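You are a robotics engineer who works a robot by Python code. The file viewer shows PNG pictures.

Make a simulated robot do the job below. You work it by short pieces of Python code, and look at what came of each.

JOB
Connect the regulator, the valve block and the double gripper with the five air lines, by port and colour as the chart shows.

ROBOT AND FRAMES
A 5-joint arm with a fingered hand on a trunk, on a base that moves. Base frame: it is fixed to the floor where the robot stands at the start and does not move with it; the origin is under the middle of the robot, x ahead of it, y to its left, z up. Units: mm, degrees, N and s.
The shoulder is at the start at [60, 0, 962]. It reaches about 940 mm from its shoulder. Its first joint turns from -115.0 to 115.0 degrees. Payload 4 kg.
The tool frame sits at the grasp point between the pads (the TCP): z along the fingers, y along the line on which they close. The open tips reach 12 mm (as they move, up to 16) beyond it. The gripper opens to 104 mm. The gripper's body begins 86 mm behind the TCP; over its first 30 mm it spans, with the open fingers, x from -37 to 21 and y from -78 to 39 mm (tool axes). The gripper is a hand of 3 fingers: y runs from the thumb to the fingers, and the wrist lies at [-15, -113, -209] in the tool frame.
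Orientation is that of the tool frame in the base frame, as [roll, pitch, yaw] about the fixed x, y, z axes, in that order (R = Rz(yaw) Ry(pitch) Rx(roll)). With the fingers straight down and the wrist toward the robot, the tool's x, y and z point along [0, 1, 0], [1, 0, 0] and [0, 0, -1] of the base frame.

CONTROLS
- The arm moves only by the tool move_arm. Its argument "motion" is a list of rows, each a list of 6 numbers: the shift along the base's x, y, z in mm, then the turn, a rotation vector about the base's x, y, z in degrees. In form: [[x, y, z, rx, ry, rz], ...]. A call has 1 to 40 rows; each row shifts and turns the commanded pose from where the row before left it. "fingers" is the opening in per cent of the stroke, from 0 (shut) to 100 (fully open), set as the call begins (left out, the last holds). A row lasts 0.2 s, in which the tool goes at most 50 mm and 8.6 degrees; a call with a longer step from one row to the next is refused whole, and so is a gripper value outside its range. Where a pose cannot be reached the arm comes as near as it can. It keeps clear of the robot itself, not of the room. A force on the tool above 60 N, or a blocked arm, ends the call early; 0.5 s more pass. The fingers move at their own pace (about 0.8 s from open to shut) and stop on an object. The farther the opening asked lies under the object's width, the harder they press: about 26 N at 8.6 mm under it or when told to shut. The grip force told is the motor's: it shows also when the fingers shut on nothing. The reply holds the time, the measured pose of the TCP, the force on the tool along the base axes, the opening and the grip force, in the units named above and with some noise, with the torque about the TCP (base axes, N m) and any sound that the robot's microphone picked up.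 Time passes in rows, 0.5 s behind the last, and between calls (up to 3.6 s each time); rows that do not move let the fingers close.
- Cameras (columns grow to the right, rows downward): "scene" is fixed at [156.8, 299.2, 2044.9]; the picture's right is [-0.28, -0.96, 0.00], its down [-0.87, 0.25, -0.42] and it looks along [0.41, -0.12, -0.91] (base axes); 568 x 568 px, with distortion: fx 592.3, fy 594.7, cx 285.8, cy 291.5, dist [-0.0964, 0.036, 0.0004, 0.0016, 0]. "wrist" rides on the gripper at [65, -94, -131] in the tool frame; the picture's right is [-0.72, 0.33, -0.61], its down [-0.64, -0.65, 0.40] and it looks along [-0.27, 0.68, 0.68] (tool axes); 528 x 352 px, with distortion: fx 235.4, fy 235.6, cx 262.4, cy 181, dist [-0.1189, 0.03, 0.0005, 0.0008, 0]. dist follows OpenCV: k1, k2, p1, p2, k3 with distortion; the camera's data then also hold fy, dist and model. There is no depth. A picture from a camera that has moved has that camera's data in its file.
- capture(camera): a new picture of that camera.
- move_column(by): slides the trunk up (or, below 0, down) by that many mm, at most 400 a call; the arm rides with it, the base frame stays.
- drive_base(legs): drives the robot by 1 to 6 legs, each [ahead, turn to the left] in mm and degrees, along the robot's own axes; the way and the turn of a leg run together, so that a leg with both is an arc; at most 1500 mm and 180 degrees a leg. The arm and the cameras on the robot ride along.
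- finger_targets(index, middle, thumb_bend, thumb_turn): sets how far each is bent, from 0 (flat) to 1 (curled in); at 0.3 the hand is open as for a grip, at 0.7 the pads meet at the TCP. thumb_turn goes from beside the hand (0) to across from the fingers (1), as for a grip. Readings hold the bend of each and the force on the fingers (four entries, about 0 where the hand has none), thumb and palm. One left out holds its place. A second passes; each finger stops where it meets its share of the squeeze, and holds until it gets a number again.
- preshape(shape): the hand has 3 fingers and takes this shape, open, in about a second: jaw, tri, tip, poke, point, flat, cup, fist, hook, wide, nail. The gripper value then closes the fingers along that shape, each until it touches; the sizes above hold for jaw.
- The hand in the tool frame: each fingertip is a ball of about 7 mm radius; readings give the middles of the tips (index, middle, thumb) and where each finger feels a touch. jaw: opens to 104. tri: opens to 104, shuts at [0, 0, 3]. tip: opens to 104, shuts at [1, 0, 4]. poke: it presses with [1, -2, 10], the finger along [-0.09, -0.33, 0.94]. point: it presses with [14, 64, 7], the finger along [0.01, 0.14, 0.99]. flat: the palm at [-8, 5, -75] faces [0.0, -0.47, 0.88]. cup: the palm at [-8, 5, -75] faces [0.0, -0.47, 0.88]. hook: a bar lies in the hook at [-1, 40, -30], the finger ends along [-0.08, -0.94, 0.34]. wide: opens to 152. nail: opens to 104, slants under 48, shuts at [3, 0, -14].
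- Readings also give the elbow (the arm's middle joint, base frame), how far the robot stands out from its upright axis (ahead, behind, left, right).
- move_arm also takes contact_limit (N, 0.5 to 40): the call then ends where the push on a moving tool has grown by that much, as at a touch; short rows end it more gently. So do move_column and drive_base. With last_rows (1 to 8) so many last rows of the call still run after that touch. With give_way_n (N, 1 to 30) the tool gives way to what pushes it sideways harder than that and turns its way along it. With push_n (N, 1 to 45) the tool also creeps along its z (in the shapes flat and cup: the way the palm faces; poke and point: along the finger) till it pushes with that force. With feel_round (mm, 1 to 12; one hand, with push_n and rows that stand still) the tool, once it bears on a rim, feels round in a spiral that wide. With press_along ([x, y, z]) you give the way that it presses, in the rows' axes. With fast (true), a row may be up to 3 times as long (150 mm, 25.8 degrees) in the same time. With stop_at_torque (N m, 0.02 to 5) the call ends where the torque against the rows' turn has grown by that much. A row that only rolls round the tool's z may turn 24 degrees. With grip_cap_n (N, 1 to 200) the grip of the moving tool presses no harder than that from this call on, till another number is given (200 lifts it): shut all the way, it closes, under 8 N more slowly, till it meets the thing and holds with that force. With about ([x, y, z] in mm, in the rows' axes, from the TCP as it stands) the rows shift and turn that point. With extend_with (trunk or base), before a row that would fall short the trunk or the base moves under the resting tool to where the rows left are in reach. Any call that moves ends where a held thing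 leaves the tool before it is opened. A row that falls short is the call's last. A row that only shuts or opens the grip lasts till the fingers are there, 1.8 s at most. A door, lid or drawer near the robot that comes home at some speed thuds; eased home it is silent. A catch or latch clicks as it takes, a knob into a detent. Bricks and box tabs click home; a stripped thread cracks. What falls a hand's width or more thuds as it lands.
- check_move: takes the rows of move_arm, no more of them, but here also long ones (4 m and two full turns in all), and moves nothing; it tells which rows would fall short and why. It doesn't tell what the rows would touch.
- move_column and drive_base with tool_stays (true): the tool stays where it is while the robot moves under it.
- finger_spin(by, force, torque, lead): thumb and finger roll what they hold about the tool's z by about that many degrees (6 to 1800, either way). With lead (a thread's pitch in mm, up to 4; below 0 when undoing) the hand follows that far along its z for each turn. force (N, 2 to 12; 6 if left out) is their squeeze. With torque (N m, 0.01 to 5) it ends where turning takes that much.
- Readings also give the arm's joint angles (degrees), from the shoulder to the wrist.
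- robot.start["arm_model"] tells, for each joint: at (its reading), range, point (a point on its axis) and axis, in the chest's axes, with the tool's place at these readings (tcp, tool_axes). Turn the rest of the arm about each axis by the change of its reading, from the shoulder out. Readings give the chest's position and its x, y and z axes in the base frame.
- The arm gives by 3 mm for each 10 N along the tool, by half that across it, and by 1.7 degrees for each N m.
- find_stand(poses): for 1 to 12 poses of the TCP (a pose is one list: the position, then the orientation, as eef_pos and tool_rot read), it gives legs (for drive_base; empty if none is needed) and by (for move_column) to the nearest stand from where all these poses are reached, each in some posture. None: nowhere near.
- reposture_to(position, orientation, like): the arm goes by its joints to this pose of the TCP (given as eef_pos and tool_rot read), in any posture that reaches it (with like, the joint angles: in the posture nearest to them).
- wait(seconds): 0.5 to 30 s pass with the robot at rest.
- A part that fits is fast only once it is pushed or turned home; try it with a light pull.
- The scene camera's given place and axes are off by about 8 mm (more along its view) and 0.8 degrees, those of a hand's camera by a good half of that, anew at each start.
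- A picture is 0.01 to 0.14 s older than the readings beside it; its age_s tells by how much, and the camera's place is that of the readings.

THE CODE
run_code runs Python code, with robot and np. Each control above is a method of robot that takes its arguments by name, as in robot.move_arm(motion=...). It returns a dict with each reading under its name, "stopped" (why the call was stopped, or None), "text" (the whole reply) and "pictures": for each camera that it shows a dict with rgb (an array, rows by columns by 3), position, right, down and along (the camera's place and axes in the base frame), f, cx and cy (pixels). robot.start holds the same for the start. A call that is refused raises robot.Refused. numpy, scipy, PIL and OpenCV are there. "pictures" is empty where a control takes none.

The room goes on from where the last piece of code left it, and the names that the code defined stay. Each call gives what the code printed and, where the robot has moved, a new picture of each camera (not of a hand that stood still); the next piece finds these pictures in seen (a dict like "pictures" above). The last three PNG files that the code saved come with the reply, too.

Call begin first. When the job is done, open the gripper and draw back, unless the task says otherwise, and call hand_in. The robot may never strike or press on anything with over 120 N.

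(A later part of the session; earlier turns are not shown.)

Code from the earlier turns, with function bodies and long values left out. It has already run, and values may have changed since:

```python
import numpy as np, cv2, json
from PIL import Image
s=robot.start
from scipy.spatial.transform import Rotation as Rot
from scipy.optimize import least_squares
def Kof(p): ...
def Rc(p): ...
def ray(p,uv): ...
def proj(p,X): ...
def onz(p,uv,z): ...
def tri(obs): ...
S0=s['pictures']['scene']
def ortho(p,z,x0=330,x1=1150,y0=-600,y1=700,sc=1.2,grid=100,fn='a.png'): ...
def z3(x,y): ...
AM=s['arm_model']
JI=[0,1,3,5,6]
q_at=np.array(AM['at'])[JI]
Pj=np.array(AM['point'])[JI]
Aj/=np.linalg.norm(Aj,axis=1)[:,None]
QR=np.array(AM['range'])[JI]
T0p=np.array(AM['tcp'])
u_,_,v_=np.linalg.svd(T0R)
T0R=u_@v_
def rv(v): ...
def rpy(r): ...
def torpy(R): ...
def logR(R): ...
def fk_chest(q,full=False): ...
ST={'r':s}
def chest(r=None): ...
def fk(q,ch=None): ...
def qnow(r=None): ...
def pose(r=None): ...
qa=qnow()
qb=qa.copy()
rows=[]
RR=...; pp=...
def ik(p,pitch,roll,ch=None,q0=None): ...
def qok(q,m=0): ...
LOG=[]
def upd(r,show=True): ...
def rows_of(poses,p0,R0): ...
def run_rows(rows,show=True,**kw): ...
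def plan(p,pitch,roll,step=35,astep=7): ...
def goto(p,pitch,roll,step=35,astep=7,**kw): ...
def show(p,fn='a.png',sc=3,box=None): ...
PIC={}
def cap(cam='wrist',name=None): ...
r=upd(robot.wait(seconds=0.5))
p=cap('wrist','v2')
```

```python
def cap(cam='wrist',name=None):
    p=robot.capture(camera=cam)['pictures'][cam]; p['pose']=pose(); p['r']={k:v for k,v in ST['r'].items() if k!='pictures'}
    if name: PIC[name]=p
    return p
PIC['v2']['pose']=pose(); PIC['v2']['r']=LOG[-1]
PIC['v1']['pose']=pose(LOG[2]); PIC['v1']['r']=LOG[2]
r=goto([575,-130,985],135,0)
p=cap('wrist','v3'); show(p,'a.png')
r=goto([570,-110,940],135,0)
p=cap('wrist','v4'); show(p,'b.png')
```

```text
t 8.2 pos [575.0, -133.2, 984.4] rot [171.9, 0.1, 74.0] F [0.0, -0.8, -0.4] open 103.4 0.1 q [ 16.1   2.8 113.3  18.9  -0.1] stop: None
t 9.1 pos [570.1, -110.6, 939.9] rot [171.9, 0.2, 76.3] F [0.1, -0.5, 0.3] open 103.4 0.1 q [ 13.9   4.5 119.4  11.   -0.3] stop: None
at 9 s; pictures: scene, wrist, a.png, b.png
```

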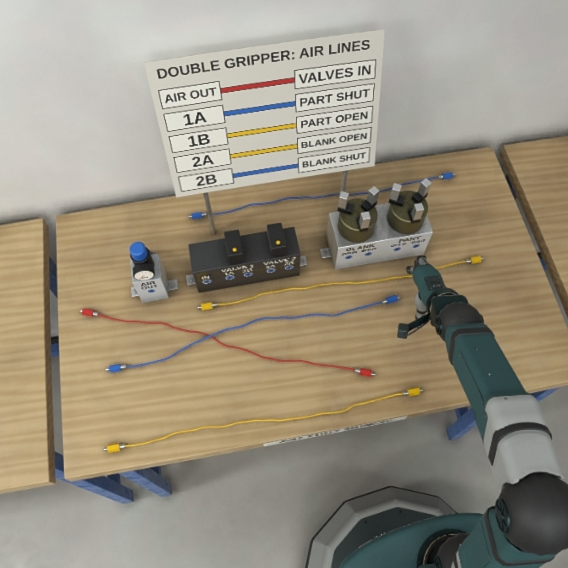

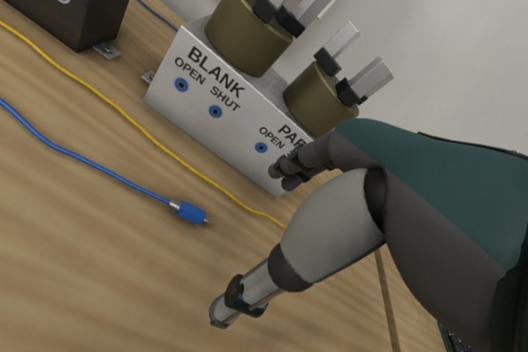

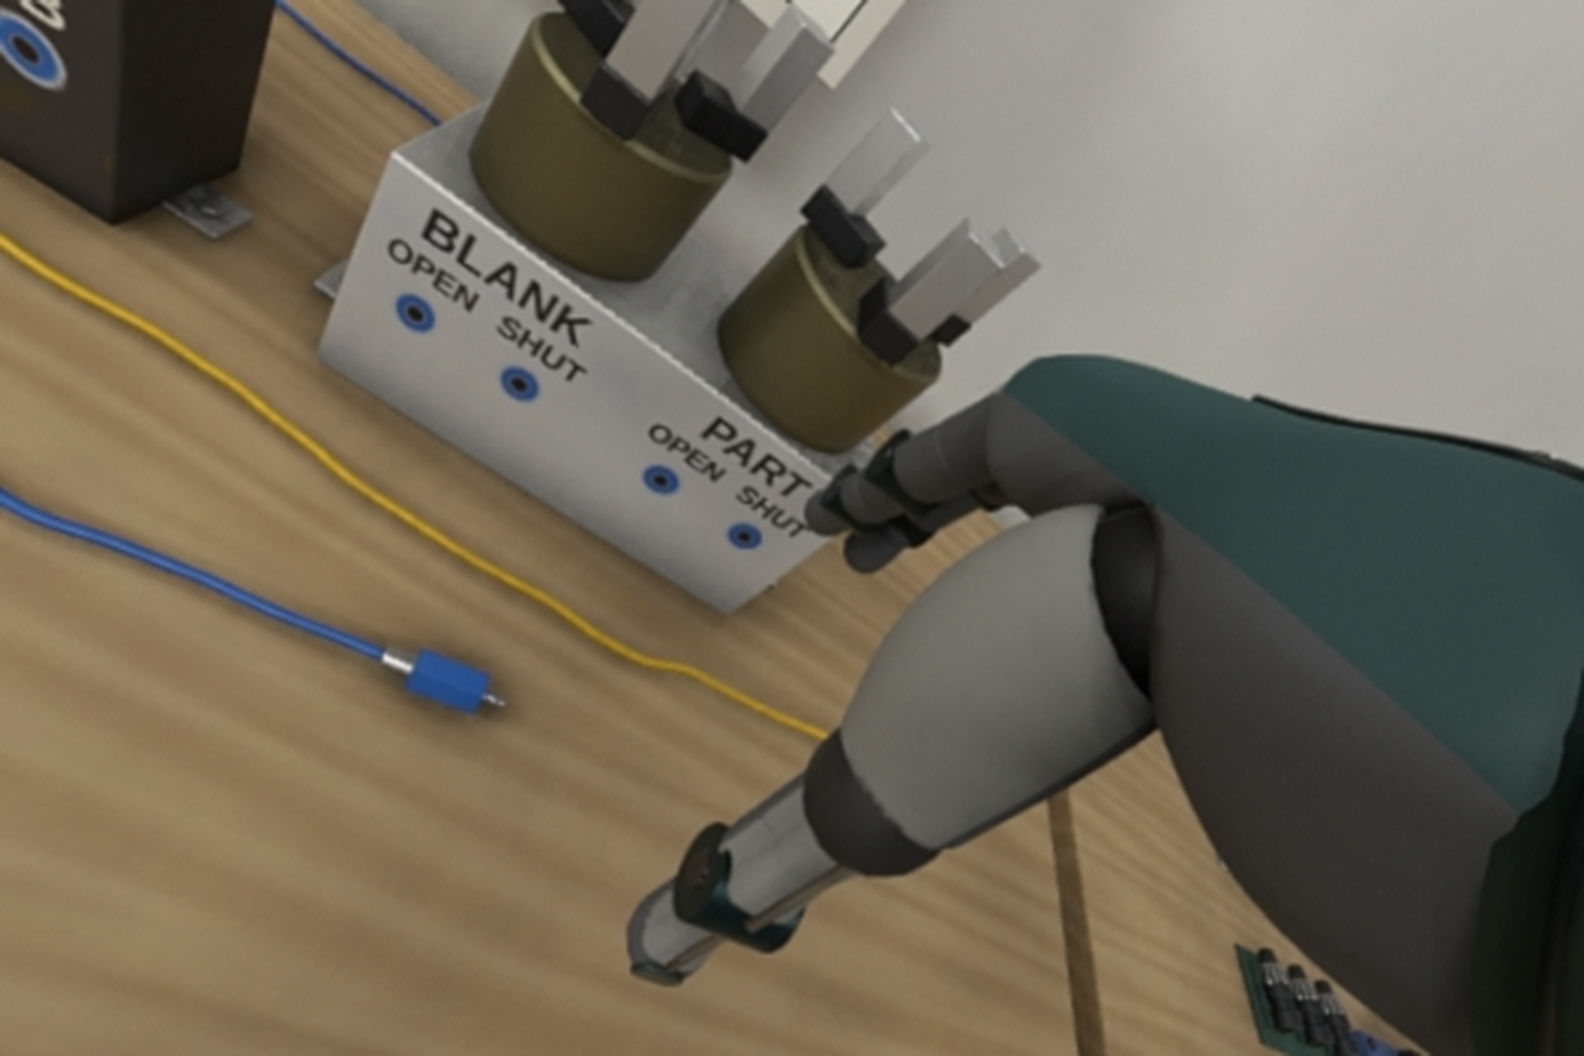

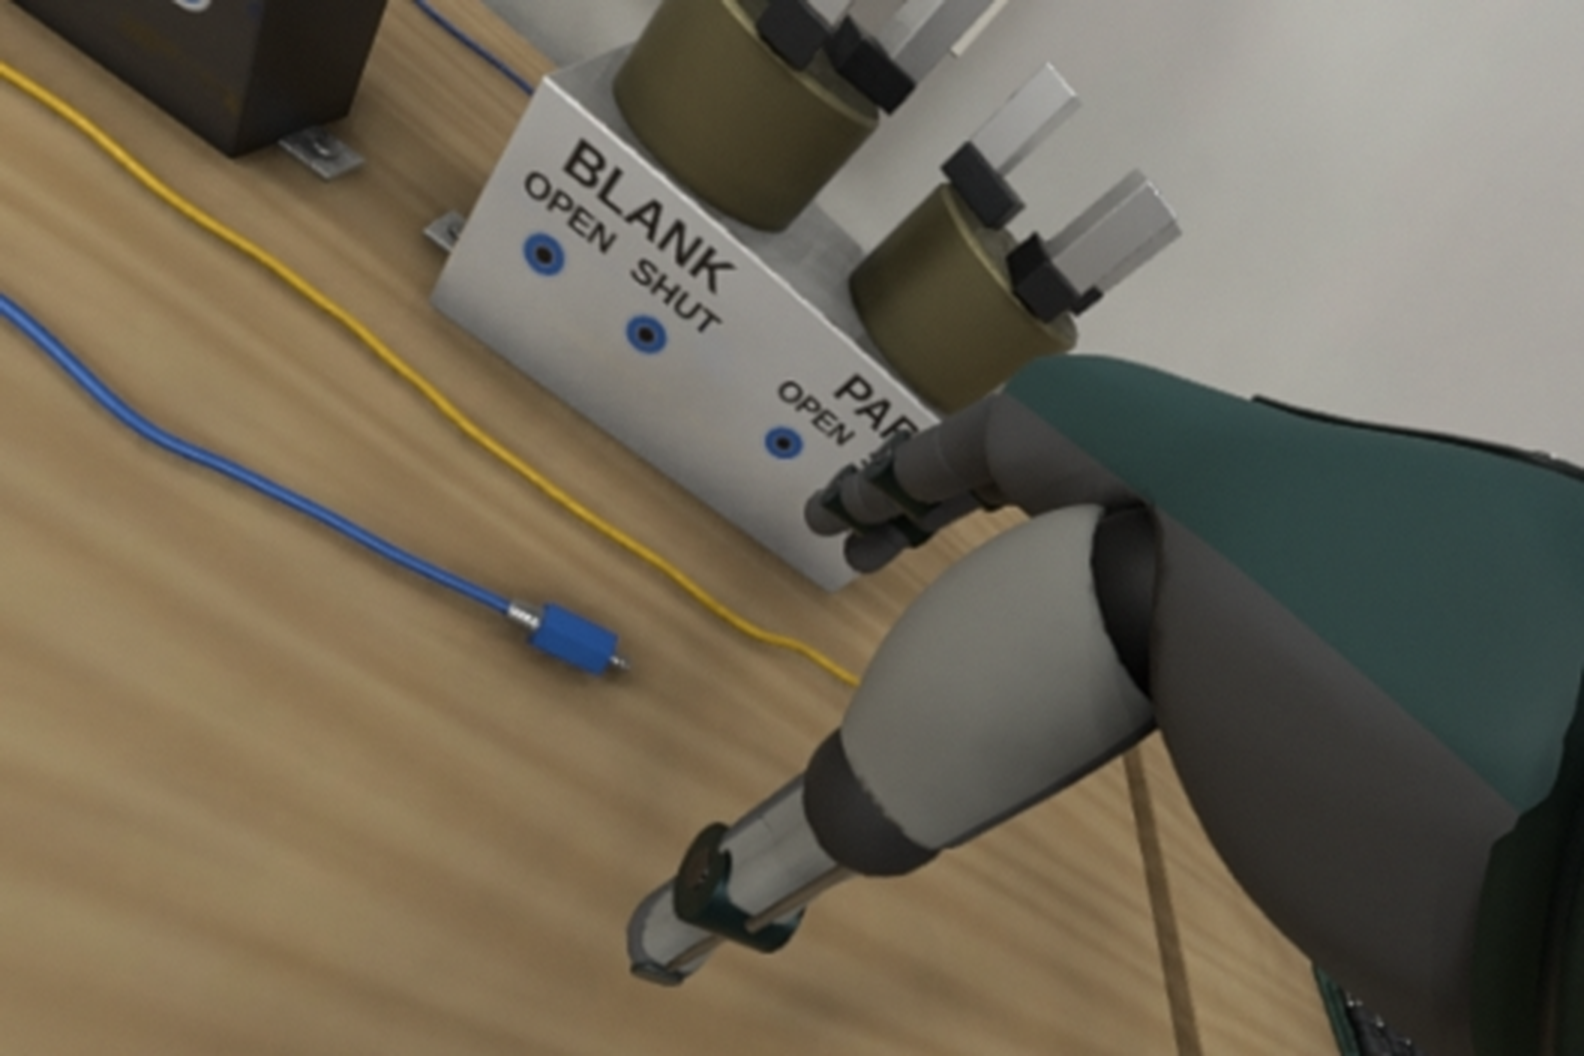

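```python
views=[([560,-120,1000],135,25),([560,-60,1000],150,-35),([570,20,1000],150,-70),([560,60,1000],125,0),([580,120,990],135,30),([570,180,960],125,0),([590,250,1000],150,-45),([600,300,990],135,0),([600,330,1010],150,-80),([590,260,1020],150,45)]
ims=[]
for i,(p_,pi_,ro_) in enumerate(views):
    r=goto(p_,pi_,ro_); upd(robot.wait(seconds=0.5),False)
    ims.append(cap('wrist','c%d'%i)['rgb'])
ims+= [np.zeros_like(ims[0])]*2
Image.fromarray(np.vstack([np.hstack(ims[i*3:i*3+3]) for i in range(4)])).save('a.png')
```

```text
t 10.5 pos [558.3, -120.0, 997.4] rot [174.9, -17.4, 55.0] F [-0.2, -0.1, 0.1] open 103.4 0.0 q [ 16.6  -1.7 117.4  19.3  25.1] stop: None
t 14.0 pos [557.8, -58.7, 1001.3] rot [-168.0, 16.7, 115.5] F [0.0, 0.2, -0.1] open 103.4 0.1 q [  5.9   5.1 102.6  42.5 -35.2] stop: None
t 16.2 pos [569.0, 18.0, 999.1] rot [-154.1, 28.0, 162.6] F [0.6, -0.9, 0.1] open 103.4 0.1 q [ -5.2   5.1 104.   40.9 -70.1] stop: None
t 19.9 pos [561.5, 62.1, 999.4] rot [162.2, -0.3, 95.0] F [-0.3, -0.1, -0.2] open 103.4 0.1 q [ -5.3  -5.5 124.6   6.1   0.5] stop: None
t 22.2 pos [581.6, 120.2, 989.0] rot [175.8, -20.7, 77.7] F [0.4, -0.3, -0.3] open 103.4 0.0 q [ -9.7   2.2 114.9  17.6  29.8] stop: None
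t 24.6 pos [567.5, 178.2, 960.7] rot [162.2, 0.2, 107.8] F [0.2, 0.7, 1.0] open 103.4 0.0 q [-17.7   3.1 122.1   0.   -0.2] stop: None
t 28.0 pos [591.9, 252.0, 998.4] rot [-165.3, 20.7, 157.4] F [0.6, -0.7, -0.5] open 103.4 0.1 q [-26.7  19.4  84.7  45.8 -44.8] stop: None
t 30.7 pos [599.8, 298.9, 991.8] rot [172.2, 0.0, 117.7] F [0.6, -0.6, -1.1] open 103.4 0.0 q [-27.6  16.3  95.   23.9  -0.1] stop: None
t 34.5 pos [599.3, 328.0, 1008.0] rot [-148.8, 29.5, -157.2] F [-0.5, -0.2, -0.7] open 103.4 0.1 q [-34.3  24.8  76.5  48.7 -79.9] stop: None
t 39.4 pos [587.7, 260.6, 1021.2] rot [-165.4, -20.9, 71.9] F [-0.9, 0.1, 0.5] open 103.4 0.0 q [-22.8  15.8  87.6  46.4  45. ] stop: None
at 40 s; pictures: scene, wrist, a.png
```

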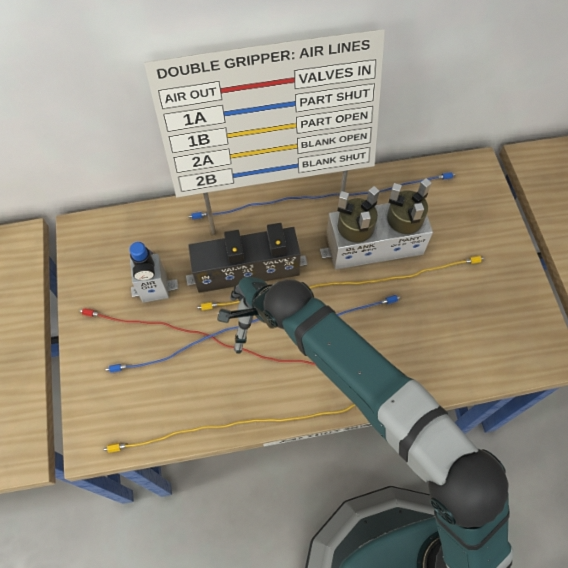

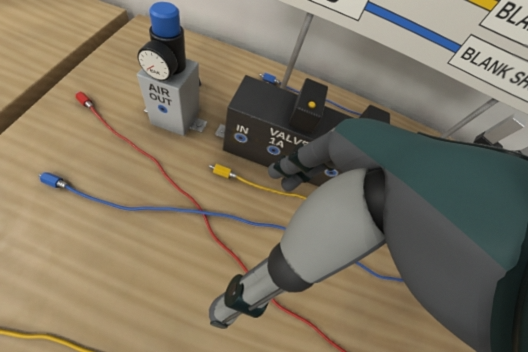

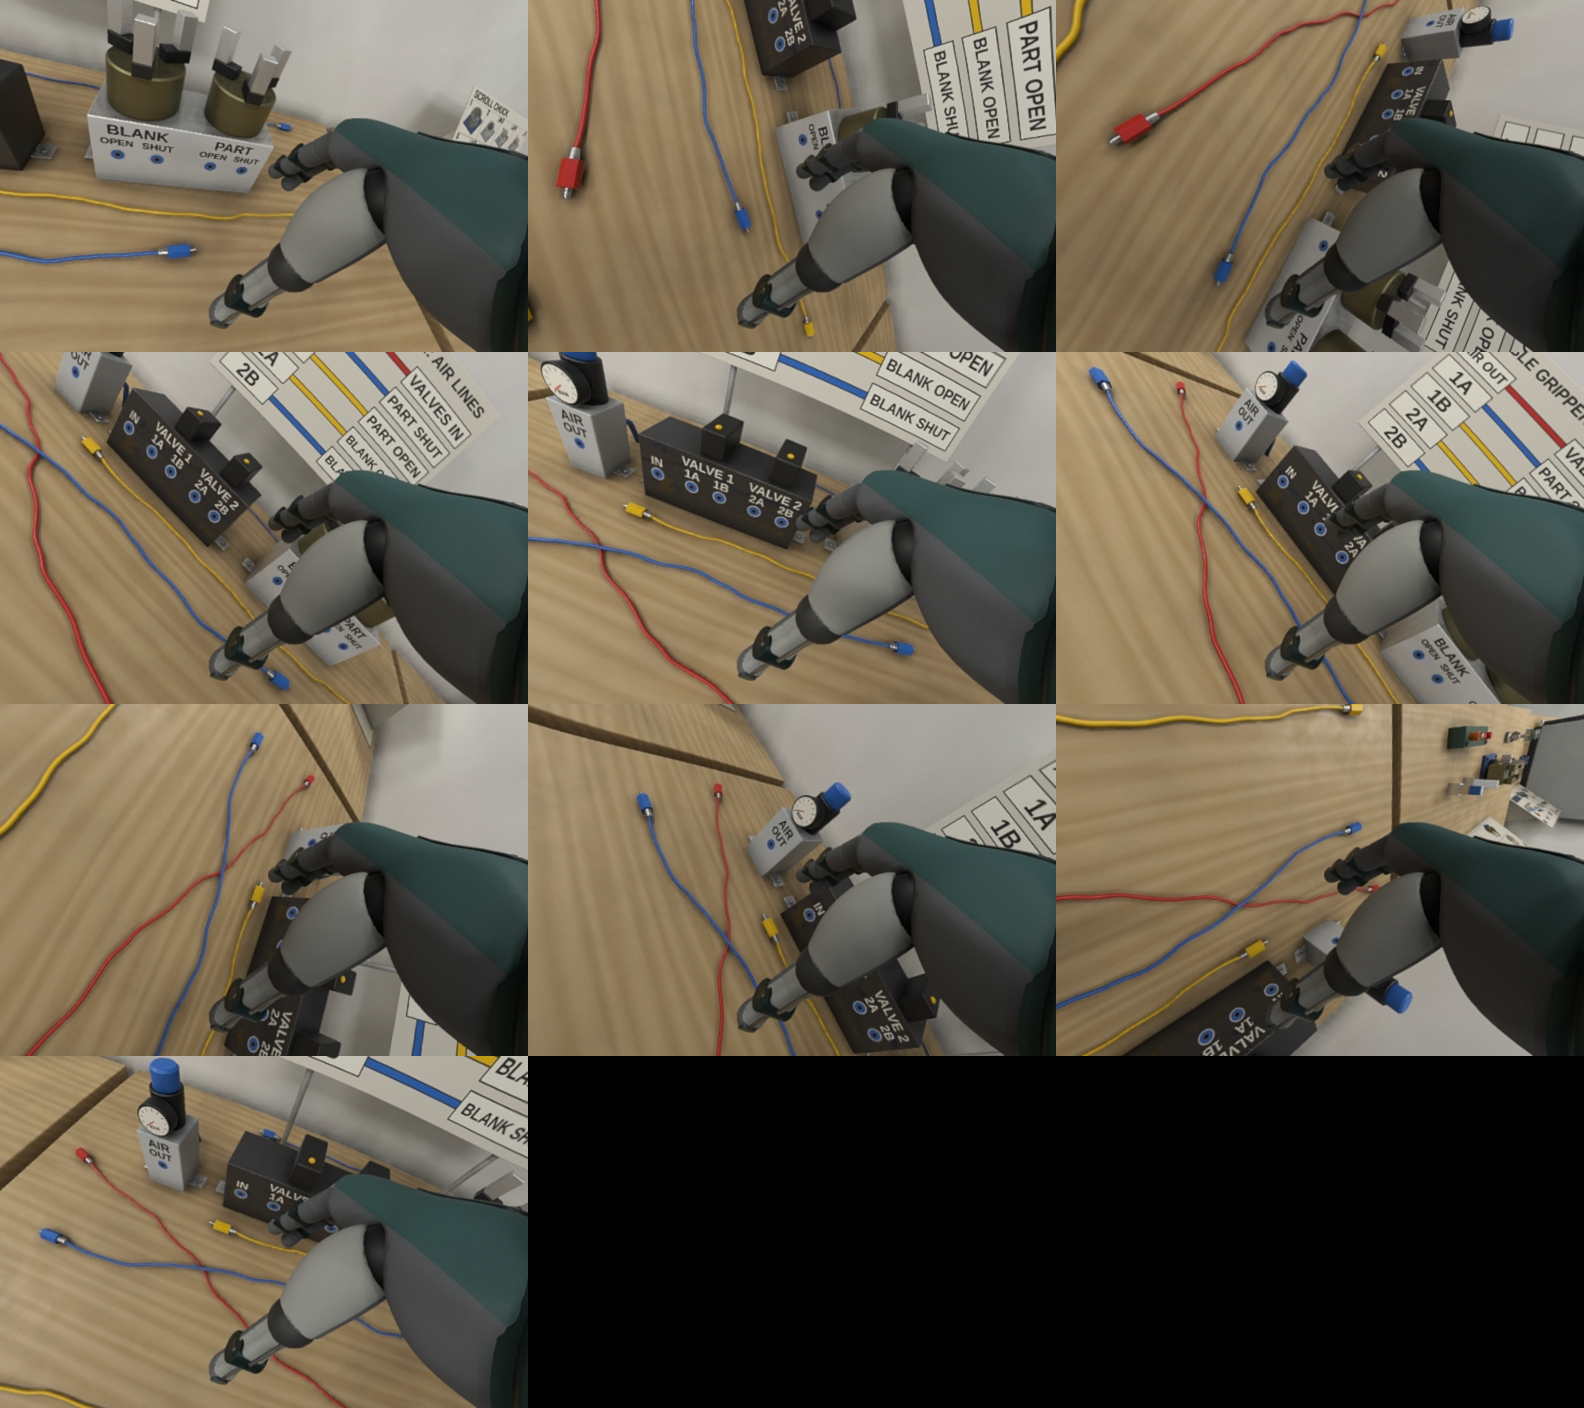

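```python
PN=['air','IN','1A','1B','2A','2B','g1','g2','g3','g4']
PORT=dict(zip(PN,[np.array(v,float) for v in [(733.1,424.6,941),(723.9,309.4,941),(718.9,261.2,941),(714.9,222,941),(710.8,174,941),(707,135.2,941),(695.8,6.8,941),(691.9,-36,941),(685.8,-99,941),(681.3,-141.7,941)]]))
from scipy import ndimage as ndi
def ringcands(rgb):
    a=rgb.astype(float); b=(a[...,2]-a[...,0])
    m=(b>22); lab,n=ndi.label(m,np.ones((3,3))); out=[]
    for i,sl in enumerate(ndi.find_objects(lab)):
        h=sl[0].stop-sl[0].start;w=sl[1].stop-sl[1].start
        if not(4<=h<=40 and 4<=w<=40):continue
        if sl[0].start<3 or sl[1].start<3 or sl[0].stop>rgb.shape[0]-3 or sl[1].stop>rgb.shape[1]-3: continue
        s2=(slice(sl[0].start-2,sl[0].stop+2),slice(sl[1].start-2,sl[1].stop+2))
        mm=ndi.binary_dilation(ndi.binary_fill_holes(lab[s2]==i+1),iterations=1)
        wgt=np.clip(b[s2]-8,0,None)*mm
        yy,xx=np.mgrid[s2]; c=np.array([(xx*wgt).sum(),(yy*wgt).sum()])/wgt.sum()
        out.append((c,h,w))
    return out
tiles=[];OBS=[]
for k,p in PIC.items():
    cs=ringcands(p['rgb'])
    for n in PN:
        uv=proj(p,PORT[n])[0]
        if (PORT[n]-p['position'])@p['along']<30 or not cs: continue
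        d=[np.linalg.norm(c[0]-uv) for c in cs]; j=np.argmin(d)
        if d[j]<13: OBS.append((k,n,cs[j][0]))
def tile(rgb,c,h=12,sc=6,label=''):
    M=np.array([[sc,0,-(c[0]-h)*sc],[0,sc,-(c[1]-h)*sc]],float)
    t=cv2.warpAffine(rgb,M,(2*h*sc,2*h*sc),flags=cv2.INTER_CUBIC)
    cv2.drawMarker(t,(h*sc,h*sc),(255,0,0),0,7,1); cv2.putText(t,label,(2,12),0,0.45,(0,255,0),1); return t
def sheet(ts,nc=11,fn='a.png'):
    ts=list(ts)
    while len(ts)%nc: ts.append(np.zeros_like(ts[0]))
    Image.fromarray(np.vstack([np.hstack(ts[i:i+nc]) for i in range(0,len(ts),nc)])).save(fn)
sheet([tile(PIC[k]['rgb'],c,label='%d %s %s'%(i,k,n)) for i,(k,n,c) in enumerate(OBS)])
for k,p in PIC.items():
    P,R=p['pose']; print(k,R.T@(p['position']-P),logR((R.T@Rc(p)))) 
```

```text
v1 [  64.76  -94.41 -130.92] [-38.93  47.91 134.34]
v2 [  64.18  -95.02 -129.97] [-38.95  47.9  134.43]
v3 [  64.43  -94.65 -132.47] [-38.79  47.77 134.42]
v4 [  65.    -96.01 -130.36] [-38.85  47.94 134.36]
c0 [  66.26  -93.98 -130.45] [-39.06  48.11 134.24]
c1 [  64.87  -93.64 -131.75] [-39.02  47.84 134.39]
c2 [  66.87  -93.39 -131.2 ] [-38.84  48.15 134.4 ]
c3 [  64.32  -93.63 -130.72] [-38.9   48.1  134.27]
c4 [  64.14  -94.1  -131.68] [-38.85  47.91 134.33]
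c5 [  62.46  -91.58 -131.82] [-38.68  48.06 134.32]
c6 [  65.49  -93.74 -130.96] [-38.76  47.86 134.35]
c7 [  63.48  -95.34 -132.18] [-38.79  47.77 134.33]
c8 [  65.09  -92.54 -132.28] [-38.68  47.88 134.41]
c9 [  64.49  -93.28 -133.34] [-38.82  47.83 134.41]
at 40 s; pictures: a.png
```

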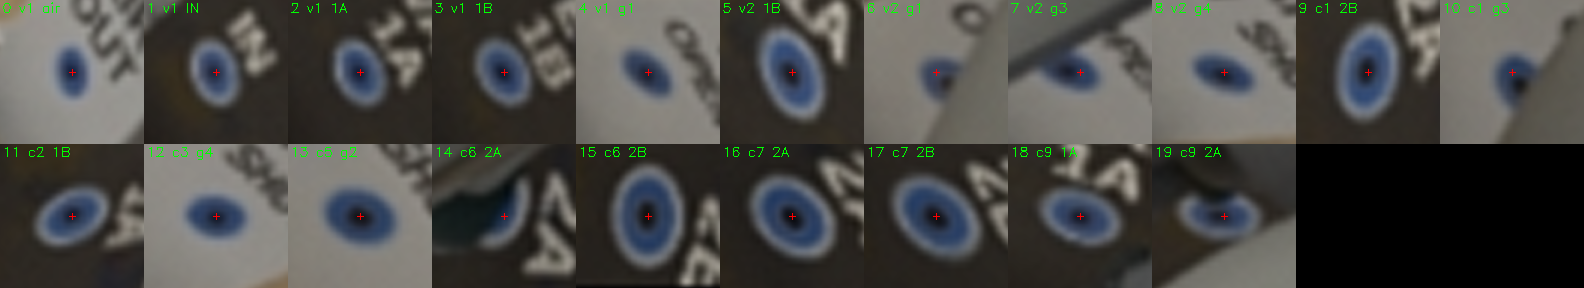

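```python
man={'air':[('c4',(50,90)),('c9',(163,109)),('c7',(243,140)),('v1',(215,118))],
'IN':[('c4',(129,121)),('c9',(241,138)),('c3',(128,76)),('c2',(351,71))],
'1A':[('c4',(164,135)),('c3',(151,100)),('v1',(258,201)),('c8',(181,311))],
'1B':[('c4',(191,145)),('c3',(170,119)),('v1',(269,221)),('c8',(151,333))],
'2A':[('c4',(226,159)),('c3',(194,144)),('c7',(331,303)),('c1',(246,16))],
'2B':[('c4',(253,170)),('c3',(214,164)),('c7',(346,330)),('c1',(252,44))],
'g1':[('c0',(118,154)),('v3',(138,104)),('v4',(181,84)),('c5',(347,287))],
'g2':[('c0',(156,159)),('v3',(173,128)),('v4',(215,111)),('c5',(363,303))],
'g3':[('c0',(210,166)),('v3',(220,160)),('v4',(261,147)),('v2',(334,277))],
'g4':[('c0',(241,170)),('v3',(248,178)),('v2',(350,295))]}
for n,l in man.items():
    X,e=tri([(PIC[k],uv) for k,uv in l]); PORT[n]=X; print(n,X,np.array(e))
OBS=[]
for k,p in PIC.items():
    cs=ringcands(p['rgb'])
    for n in PN:
        uv=proj(p,PORT[n])[0]
        if (PORT[n]-p['position'])@p['along']<30 or not cs: continue
        d=[np.linalg.norm(c[0]-uv) for c in cs]; j=np.argmin(d)
        if d[j]<9: OBS.append((k,n,cs[j][0]))
sheet([tile(PIC[k]['rgb'],c,label='%d %s %s'%(i,k,n)) for i,(k,n,c) in enumerate(OBS)])
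```

```text
air [754.49 414.04 914.25] [2.58 2.23 0.85 2.16]
IN [735.   293.44 917.49] [1.45 5.01 2.35 5.03]
1A [739.88 246.02 910.95] [1.99 2.38 2.79 1.15]
1B [736.06 206.37 911.91] [1.73 2.18 3.01 0.98]
2A [722.31 156.06 917.97] [1.86 1.56 1.73 0.82]
2B [717.36 117.06 918.88] [1.53 0.96 2.19 1.19]
g1 [735.12 -11.41 893.52] [6.57 3.61 1.52 8.94]
g2 [741.06 -60.26 887.42] [ 9.25  6.36  3.34 16.03]
g3 [ 695.18 -124.94  915.27] [0.8  0.99 1.9  1.97]
g4 [ 690.84 -168.44  916.34] [0.32 0.62 0.79]
at 40 s; pictures: a.png
```

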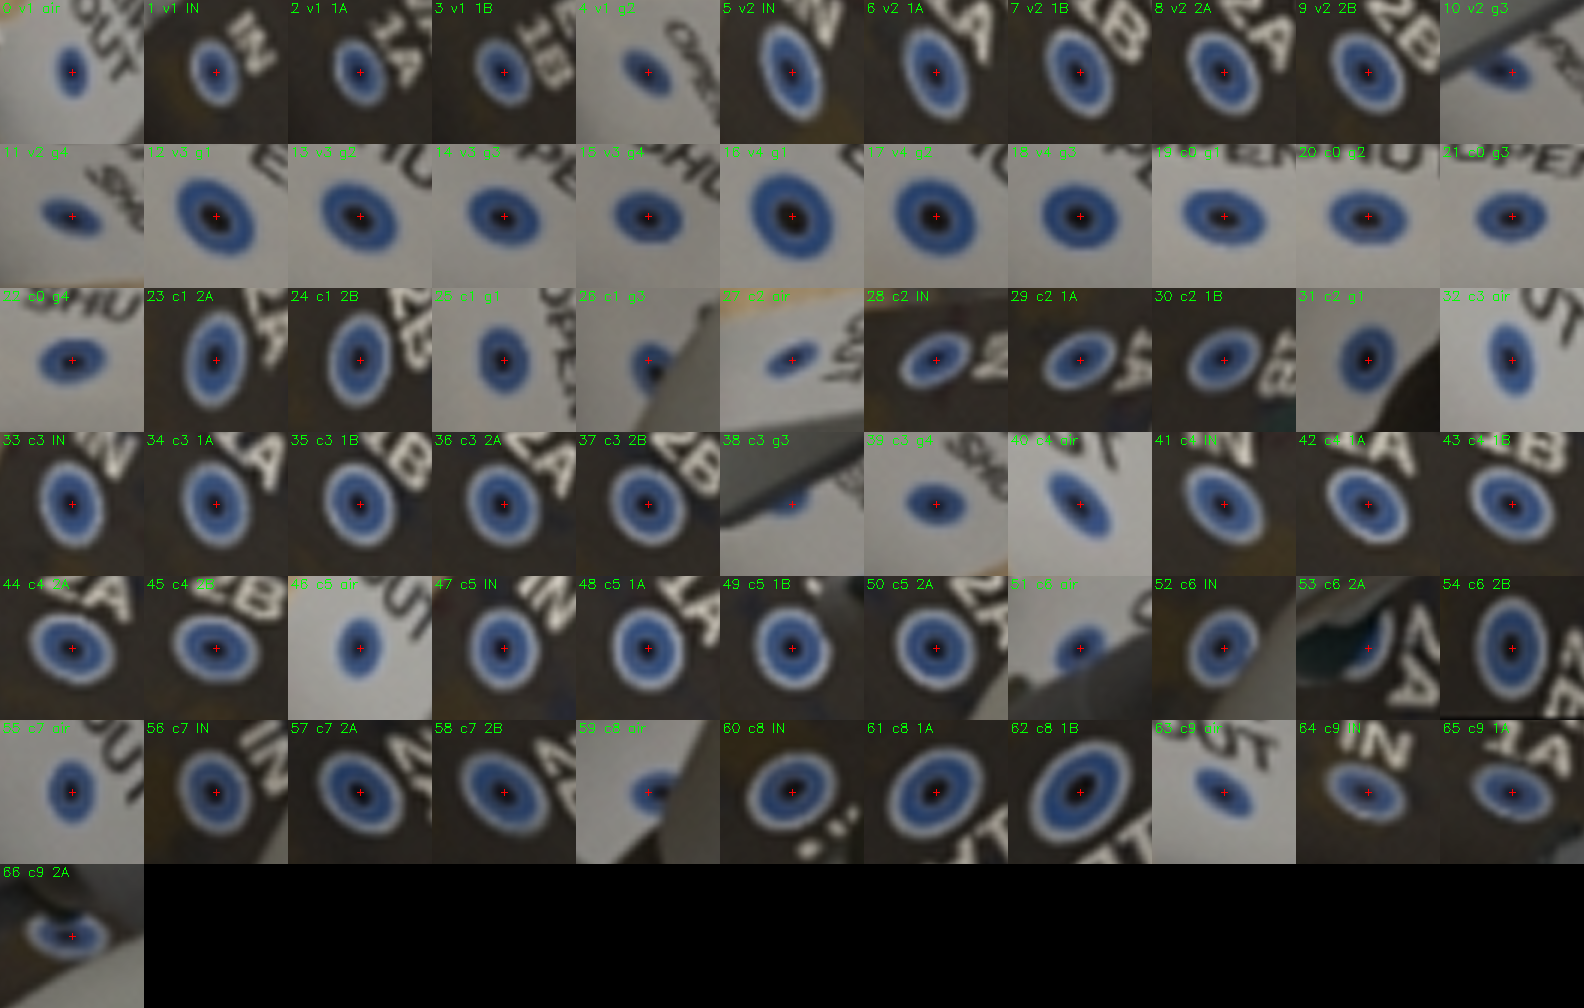

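```python
bad={4,10,26,38,51,52,53,59,66}
OB=[o for i,o in enumerate(OBS) if i not in bad]
PORT['g1']=np.array([705,-18,916.]);PORT['g2']=np.array([701,-61,916.])
Pc0=np.array([65,-94,-131.]); Rc0=Rot.from_matrix([ (p['pose'][1].T@Rc(p)) for p in PIC.values()]).mean().as_matrix()
def camfrom(p,x,mode):
    q=dict(p)
    if mode=='given': P=np.array(p['position']);R=Rc(p)
    elif mode=='eef': P=p['pose'][0]+p['pose'][1]@Pc0;R=p['pose'][1]@Rc0
    else:
        a,b=fk(qnow(p['r']),chest(p['r']));P=a+b@Pc0;R=b@Rc0
    q['position']=P+R@x[:3]; R=R@rv(x[3:6]); q['right'],q['down'],q['along']=R.T
    return q
for mode in('given','eef','fk'):
    def res(x):
        cams={k:camfrom(PIC[k],x,mode) for k in PIC}
        return np.concatenate([proj(cams[k],x[6+3*PN.index(n):9+3*PN.index(n)])[0]-c for k,n,c in OB])
    r=least_squares(res,np.r_[np.zeros(6),np.concatenate([PORT[n] for n in PN])],loss='soft_l1',f_scale=0.7)
    print(mode,'rms',np.sqrt((r.fun**2).mean()),r.x[:6]); print(r.x[6:].reshape(-1,3))
    globals()['sol_'+mode]=r.x
```

```text
given rms 0.3139443024496862 [ 1.07 -1.44  3.79 -0.74 -0.66  0.63]
[[ 754.69  413.15  911.25]
 [ 740.43  293.89  912.17]
 [ 734.81  244.74  912.28]
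 [ 729.46  204.96  912.79]
 [ 724.08  155.43  912.82]
 [ 719.56  116.21  912.98]
 [ 712.36  -15.28  907.59]
 [ 709.76  -60.01  905.66]
 [ 701.25 -127.19  906.2 ]
 [ 689.76 -167.96  911.92]]
eef rms 0.3772042158212251 [-0.33  0.75  6.54 -0.27 -0.48  0.58]
[[ 757.36  415.53  908.4 ]
 [ 743.41  295.72  909.34]
 [ 737.63  246.08  909.51]
 [ 733.5   206.24  909.41]
 [ 728.69  157.16  908.74]
 [ 724.18  117.43  909.1 ]
 [ 710.43  -16.1   908.7 ]
 [ 703.83  -59.94  910.5 ]
 [ 696.27 -124.77  910.81]
 [ 695.   -170.25  907.5 ]]
fk rms 0.22717533544329546 [ 2.36 -0.43  5.59 -0.41 -0.84  0.58]
[[ 755.76  416.12  909.34]
 [ 742.48  296.53  909.84]
 [ 737.26  247.14  909.66]
 [ 732.91  207.15  909.74]
 [ 727.9   157.53  909.27]
 [ 723.    117.71  909.74]
 [ 712.82  -14.75  907.14]
 [ 706.56  -59.33  908.44]
 [ 698.77 -125.37  908.65]
 [ 694.39 -169.44  907.91]]
at 40 s; pictures: none, as the robot has not moved
```

```python
for r in [s]+LOG:
    a,b=fk(qnow(r),chest(r));P,R=pose(r); print(r['clock'],qnow(r),'dP',P-a,'dR',logR(R@b.T),r['chest position'])
X=sol_fk
def wcam(p,x=None): return camfrom(p,XC if x is None else x,'fk')
XC=sol_fk[:6].copy()
for i,n in enumerate(PN): PORT[n]=sol_fk[6+3*i:9+3*i].copy()
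sheet([tile(PIC['c1']['rgb'],(42,175),30,12),tile(PIC['c2']['rgb'],(78,128),30,12)],2)
```

```text
0.0 [-69.6   2.5  75.1  65.4   0.7] dP [0.61 1.66 0.17] dR [-0.1   0.01  0.07] [-0.2, 0.8, 961.2]
2.2 [-25.2   2.7  75.   65.5   0.9] dP [-0.48 -0.78  0.46] dR [ 0.17 -0.03 -0.17] [-0.2, 0.6, 961.2]
3.6 [-23.6   8.1  88.3  46.2  -0.5] dP [ 0.69 -0.37  0.3 ] dR [0.05 0.12 0.01] [-0.1, 0.7, 961.2]
4.1 [-23.6   8.1  88.3  46.3  -0.5] dP [ 0.95 -0.22  0.49] dR [0.09 0.04 0.01] [-0.2, 0.7, 961.2]
5.9 [ -5.1   7.3 100.5  35.2   0.5] dP [0.59 0.16 1.72] dR [-0.02 -0.    0.01] [-0.2, 0.6, 961.2]
6.4 [ -5.1   7.3 100.5  35.2   0.4] dP [0.6  0.22 1.65] dR [ 0.05  0.   -0.07] [-0.2, 0.7, 961.2]
8.2 [ 16.1   2.8 113.3  18.9  -0.1] dP [ 1.47 -1.04 -0.03] dR [-0.08 -0.09  0.04] [-0.1, 0.6, 961.2]
9.1 [ 13.9   4.5 119.4  11.   -0.3] dP [ 1.25 -0.52  1.18] dR [ 0.  0. -0.] [-0.3, 0.7, 961.2]
10.5 [ 16.6  -1.7 117.4  19.3  25.1] dP [ 0.02 -1.8   0.55] dR [-0.03  0.07 -0.05] [0.0, 0.6, 961.2]
11.0 [ 16.6  -1.7 117.4  19.2  25.2] dP [-0.23 -1.85  0.23] dR [0.16 0.16 0.05] [-0.2, 0.7, 961.2]
14.0 [  5.9   5.1 102.6  42.5 -35.2] dP [0.61 0.34 0.42] dR [-0.09  0.05 -0.09] [-0.3, 0.6, 961.2]
14.5 [  5.8   5.1 102.6  42.5 -35.1] dP [ 0.51 -0.29  0.28] dR [0.09 0.05 0.03] [-0.2, 0.7, 961.2]
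16.2 [ -5.2   5.1 104.   40.9 -70.1] dP [-0.96 -0.76  0.8 ] dR [-0.01  0.05  0.09] [-0.2, 0.7, 961.2]
16.7 [ -5.3   5.1 103.9  40.9 -70. ] dP [ 0.01 -1.24  0.46] dR [-0.1   0.05 -0.13] [-0.2, 0.7, 961.2]
19.9 [ -5.3  -5.5 124.6   6.1   0.5] dP [ 0.5  -0.41  0.96] dR [-0.12 -0.01 -0.  ] [-0.2, 0.7, 961.2]
20.4 [ -5.3  -5.5 124.6   6.1   0.3] dP [ 0.42 -0.29  1.11] dR [ 0.04  0.1  -0.02] [-0.2, 0.7, 961.2]
22.2 [ -9.7   2.2 114.9  17.6  29.8] dP [ 0.26 -0.57  0.44] dR [ 0.02  0.03 -0.04] [0.0, 0.7, 961.2]
22.7 [ -9.7   2.2 114.9  17.5  29.8] dP [-0.15 -0.62  0.25] dR [-0.02  0.05 -0.07] [-0.2, 0.7, 961.2]
24.6 [-17.7   3.1 122.1   0.   -0.2] dP [-1.29 -0.57  1.1 ] dR [-0.04 -0.02 -0.01] [-0.1, 0.8, 961.2]
25.1 [-17.8   3.1 122.1   0.   -0.1] dP [-1.07 -1.23  1.2 ] dR [-0.03 -0.01 -0.15] [-0.2, 0.7, 961.2]
28.0 [-26.7  19.4  84.7  45.8 -44.8] dP [ 0.26 -0.14  1.06] dR [-0.06  0.02  0.02] [-0.2, 0.7, 961.2]
28.5 [-26.7  19.4  84.8  45.7 -44.7] dP [ 0.68 -0.25  1.37] dR [-0.05 -0.14  0.04] [-0.2, 0.7, 961.2]
30.7 [-27.6  16.3  95.   23.9  -0.1] dP [ 1.16 -0.3   1.19] dR [0.05 0.03 0.04] [-0.2, 0.7, 961.2]
31.2 [-27.6  16.3  94.8  24.1  -0.3] dP [0.65 0.07 0.56] dR [ 0.05 -0.09 -0.  ] [-0.2, 0.8, 961.2]
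34.5 [-34.3  24.8  76.5  48.7 -79.9] dP [ 0.27 -1.44  1.53] dR [ 0.01 -0.    0.14] [-0.2, 0.7, 961.2]
35.0 [-34.3  24.8  76.4  48.7 -79.8] dP [ 0.17 -1.89  0.7 ] dR [ 0.04 -0.01  0.08] [-0.2, 0.8, 961.2]
39.4 [-22.8  15.8  87.6  46.4  45. ] dP [-0.31 -0.69 -0.08] dR [ 0.04 -0.04 -0.07] [-0.3, 0.7, 961.2]
39.9 [-22.8  15.8  87.7  46.4  44.8] dP [ 0.08 -0.93  0.44] dR [-0.02 -0.04 -0.14] [-0.2, 0.7, 961.2]
at 40 s; pictures: a.png
```

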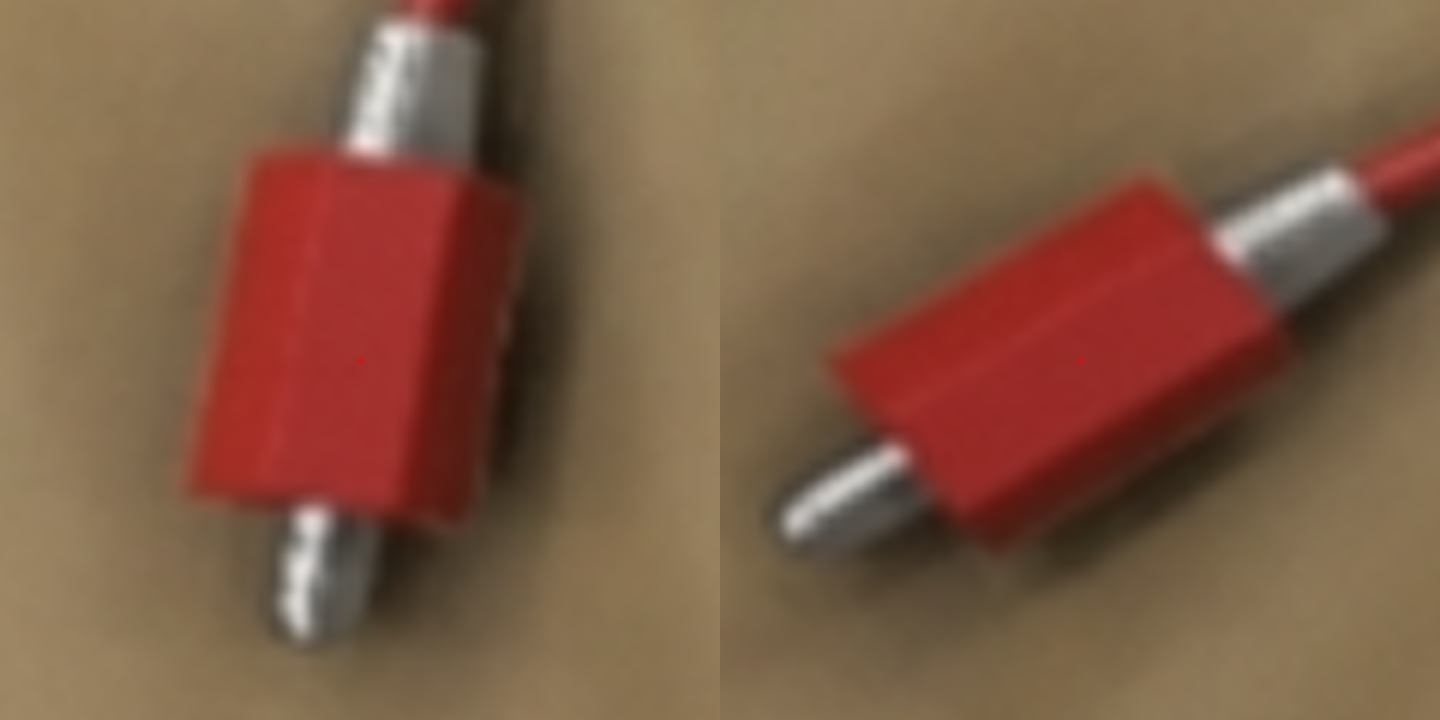

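```python
C={k:wcam(PIC[k]) for k in PIC}
f1=lambda x,y:(12+x/12,145+y/12); f2=lambda x,y:(48+(x-720)/12,98+y/12)
pts=dict(tip=((305,645),(785,532)),ferr=((415,25),(1365,195)),fl=((190,495),(828,365)),fr=((468,520),(997,552)),rl=((253,155),(1152,173)),rr=((530,203),(1298,348)),tfl=((268,498),(893,420)),tfr=((400,515),(955,517)),trl=((330,150),(1190,232)),trr=((462,175),(1275,315)))
Q={}
for n,(a,b) in pts.items():
    Q[n],e=tri([(C['c1'],f1(*a)),(C['c2'],f2(*b))]); print(n,Q[n],np.array(e))
d=lambda a,b:np.linalg.norm(Q[a]-Q[b])
print('total',d('tip','ferr'),'width',d('fl','fr'),d('rl','rr'),'len',d('fl','rl'),d('fr','rr'),'top',d('tfl','tfr'),d('trl','trr'),'stem',np.linalg.norm(Q['tip']-(Q['fl']+Q['fr'])/2))
# block corners
for n,l in dict(vbR=[('v2',(657/3,541/3)),('v3',(113/3,222/3)),('v4',(235/3,156/3))],gbL=[('v2',(769/3,662/3)),('v3',(320/3,355/3)),('v4',(432/3,300/3))],gtL=[('v3',(395/3,153/3)),('v4',(549/3,76/3)),('c0',(88,114))],vtR=[('v2',(762/3,437/3)),('c4',(283,152))],gbR=[('v3',(728/3,613/3)),('v4',(830/3,590/3)),('v2',(1012/3,922/3))]).items():
    print(n,tri([(C[k],(u-.33,v-.33)) for k,(u,v) in l]))
```

```text
tip [453.85  12.84 862.64] [0.63 0.63]
ferr [474.93  50.16 871.81] [0.61 0.61]
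fl [451.88  24.58 865.66] [0.42 0.42]
fr [465.39  17.13 865.33] [0.41 0.41]
rl [463.47  45.38 865.04] [0.56 0.56]
rr [478.14  38.66 853.3 ] [0.72 0.72]
tfl [455.97  22.81 869.44] [0.79 0.79]
tfr [461.83  18.69 870.46] [0.36 0.36]
trl [466.86  42.93 872.47] [0.07 0.07]
trr [473.94  40.   867.59] [0.52 0.52]
total 43.83169942116895 width 15.429335080076582 19.957406944335954 len 23.821235529915388 27.756828048637125 top 7.232671028760422 9.078017081237368 stem 9.763959788665094
vbR (array([723.78,  93.72, 860.66]), [0.7757873642220705, 0.49640646134593397, 0.7881011534873226])
gbL (array([714.2 ,  10.98, 861.25]), [0.04487139316703834, 0.09499745937345462, 0.05094218847226185])
gtL (array([714.18,  10.83, 959.42]), [0.5740708673278633, 0.28297116783216925, 0.4788140144241389])
vtR (array([704.49,  98.34, 969.83]), [1.7284041787425959, 1.7284041787427067])
gbR (array([ 689.82, -194.13,  862.75]), [0.7304219812983757, 0.9242979077447876, 1.2629625806959113])
at 40 s; pictures: none, as the robot has not moved
```

```python
ZT=860.5
# averaged scene picture
Sx=dict(S0)
def blob(rgb,uv,col,h=12):
    a=rgb.astype(float);x0=int(round(uv[0]))-h;y0=int(round(uv[1]))-h
    w=a[max(0,y0):y0+2*h+1,max(0,x0):x0+2*h+1]; x0=max(0,x0);y0=max(0,y0)
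    sc=colscore(w,col); m=sc>0.5*np.percentile(sc,97)
    dt=ndi.distance_transform_edt(m); core=ndi.binary_dilation(dt>=0.62*dt.max(),iterations=int(round(dt.max()*0.7))+1)&m
    yy,xx=np.nonzero(core); return np.array([xx.mean()+x0,yy.mean()+y0])
def colscore(w,col):
    R,G,B=w[...,0],w[...,1],w[...,2]; t=R+G+B+30
    if col=='b': return np.clip((B-R)/t+0.05,0,None)
    if col=='r': return np.clip((R-G)/t-0.09,0,None)
    if col=='y': return np.clip((R+G-2*B)/t-0.36,0,None)
plg={'redR':('r',(978,728),[('c1',(42,175)),('c2',(78,128))]),
'blR':('b',(1053,510),[('c0',(180,251)),('c1',(213,217)),('c2',(167,269)),('v3',(149,228)),('v4',(191,213)),('c4',(374,296))]),
'y1L':('y',(500,529),[('c4',(106,157)),('c3',(91,95)),('c7',(242,223)),('c8',(200,244)),('c9',(222,171)),('v2',(97,74))]),
'redL':('r',(143,547),[('c5',(124,36)),('c7',(190,87)),('c9',(82,99)),('v1',(174,72)),('c6',(310,76))]),
'blL':('b',(225,714),[('c5',(42,25)),('c7',(116,98)),('c9',(49,180)),('v1',(111,89)),('c6',(257,38)),('c8',(298,124))]),
'y1R':('y',(1307,388),[('c1',(281,324))]),'b2L':('b',(470,257),[('c9',(268,78))]),'b2R':('b',(1222,137),[('c0',(285,127))])}
P3=[];U2=[]
for n,(col,sxy,l) in plg.items():
    ob=[(C[k],blob(PIC[k]['rgb'],uv,col,h=22 if n=='redR' else 12)) for k,uv in l]
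    if len(ob)>1: X,e=tri(ob)
    else: X=onz(*ob[0],ZT+7.5);e=[0]
    u=blob(S0['rgb'],z3(*sxy),col,9); print(n,X,np.array(e),u)
    P3.append(X);U2.append(u)
cs=ringcands(S0['rgb'])
for n,xy in zip(PN,[(334,483),(499,453),(568,442),(624,433),(692,421),(747,412),(926,381),(985,371),(1071,357),(1129,348)]):
    P3.append(PORT[n]);U2.append(np.array(z3(*xy)))
P3=np.array(P3);U2=np.array(U2); wt=np.ones(len(P3));wt[5:8]=0.3
def scam(p,x=None):
    x=XS if x is None else x
    q=dict(p);R=Rc(S0);q['position']=S0['position']+R@x[:3];R=R@rv(x[3:6]);q['right'],q['down'],q['along']=R.T;return q
r=least_squares(lambda x:np.r_[((proj(scam(S0,x),P3)-U2)*wt[:,None]).ravel(),x[:3]/30,x[3:]/3],np.zeros(6),loss='soft_l1')
XS=r.x;print(XS,(proj(scam(S0),P3)-U2).T)
ortho(scam(S0),ZT+4,x0=330,x1=1100,y0=-600,y1=720,fn='a.png');
```

```text
redR [464.05  31.29 866.47] [0.28 0.28] [365.49 372.21]
blR [601.79 -81.75 869.67] [0.44 0.75 0.59 0.27 0.63 0.43] [391.5 299. ]
y1L [704.26 311.42 868.96] [0.67 0.77 0.3  0.1  0.16 0.18] [206.04 305.83]
redL [767.57 568.12 867.94] [0.95 0.68 0.32 0.17 0.67] [ 87.13 311.87]
blL [623.75 532.19 868.16] [1.21 0.27 0.19 0.28 0.41 0.45] [114.4  367.97]
y1R [ 637.11 -302.66  868.  ] [0] [475.77 259.45]
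b2L [935.9  279.32 868.  ] [0] [196.35 215.23]
b2R [ 872.07 -335.17  868.  ] [0] [447.33 175.37]
[ 2.59 -4.41 -5.63 -0.03  0.39  0.77] [[-0.87  0.15  0.32 -0.37 -0.5  -0.02  0.36  0.07  0.17  0.6   0.4   0.13  0.16  0.06 -0.61 -0.2   0.3   0.01]
 [ 0.03  0.33  0.3   0.11 -0.06  0.96  0.89  0.43 -0.31  0.31  0.1  -0.01  0.11  0.19 -0.54 -0.24 -0.21 -0.38]]
at 40 s; pictures: a.png
```

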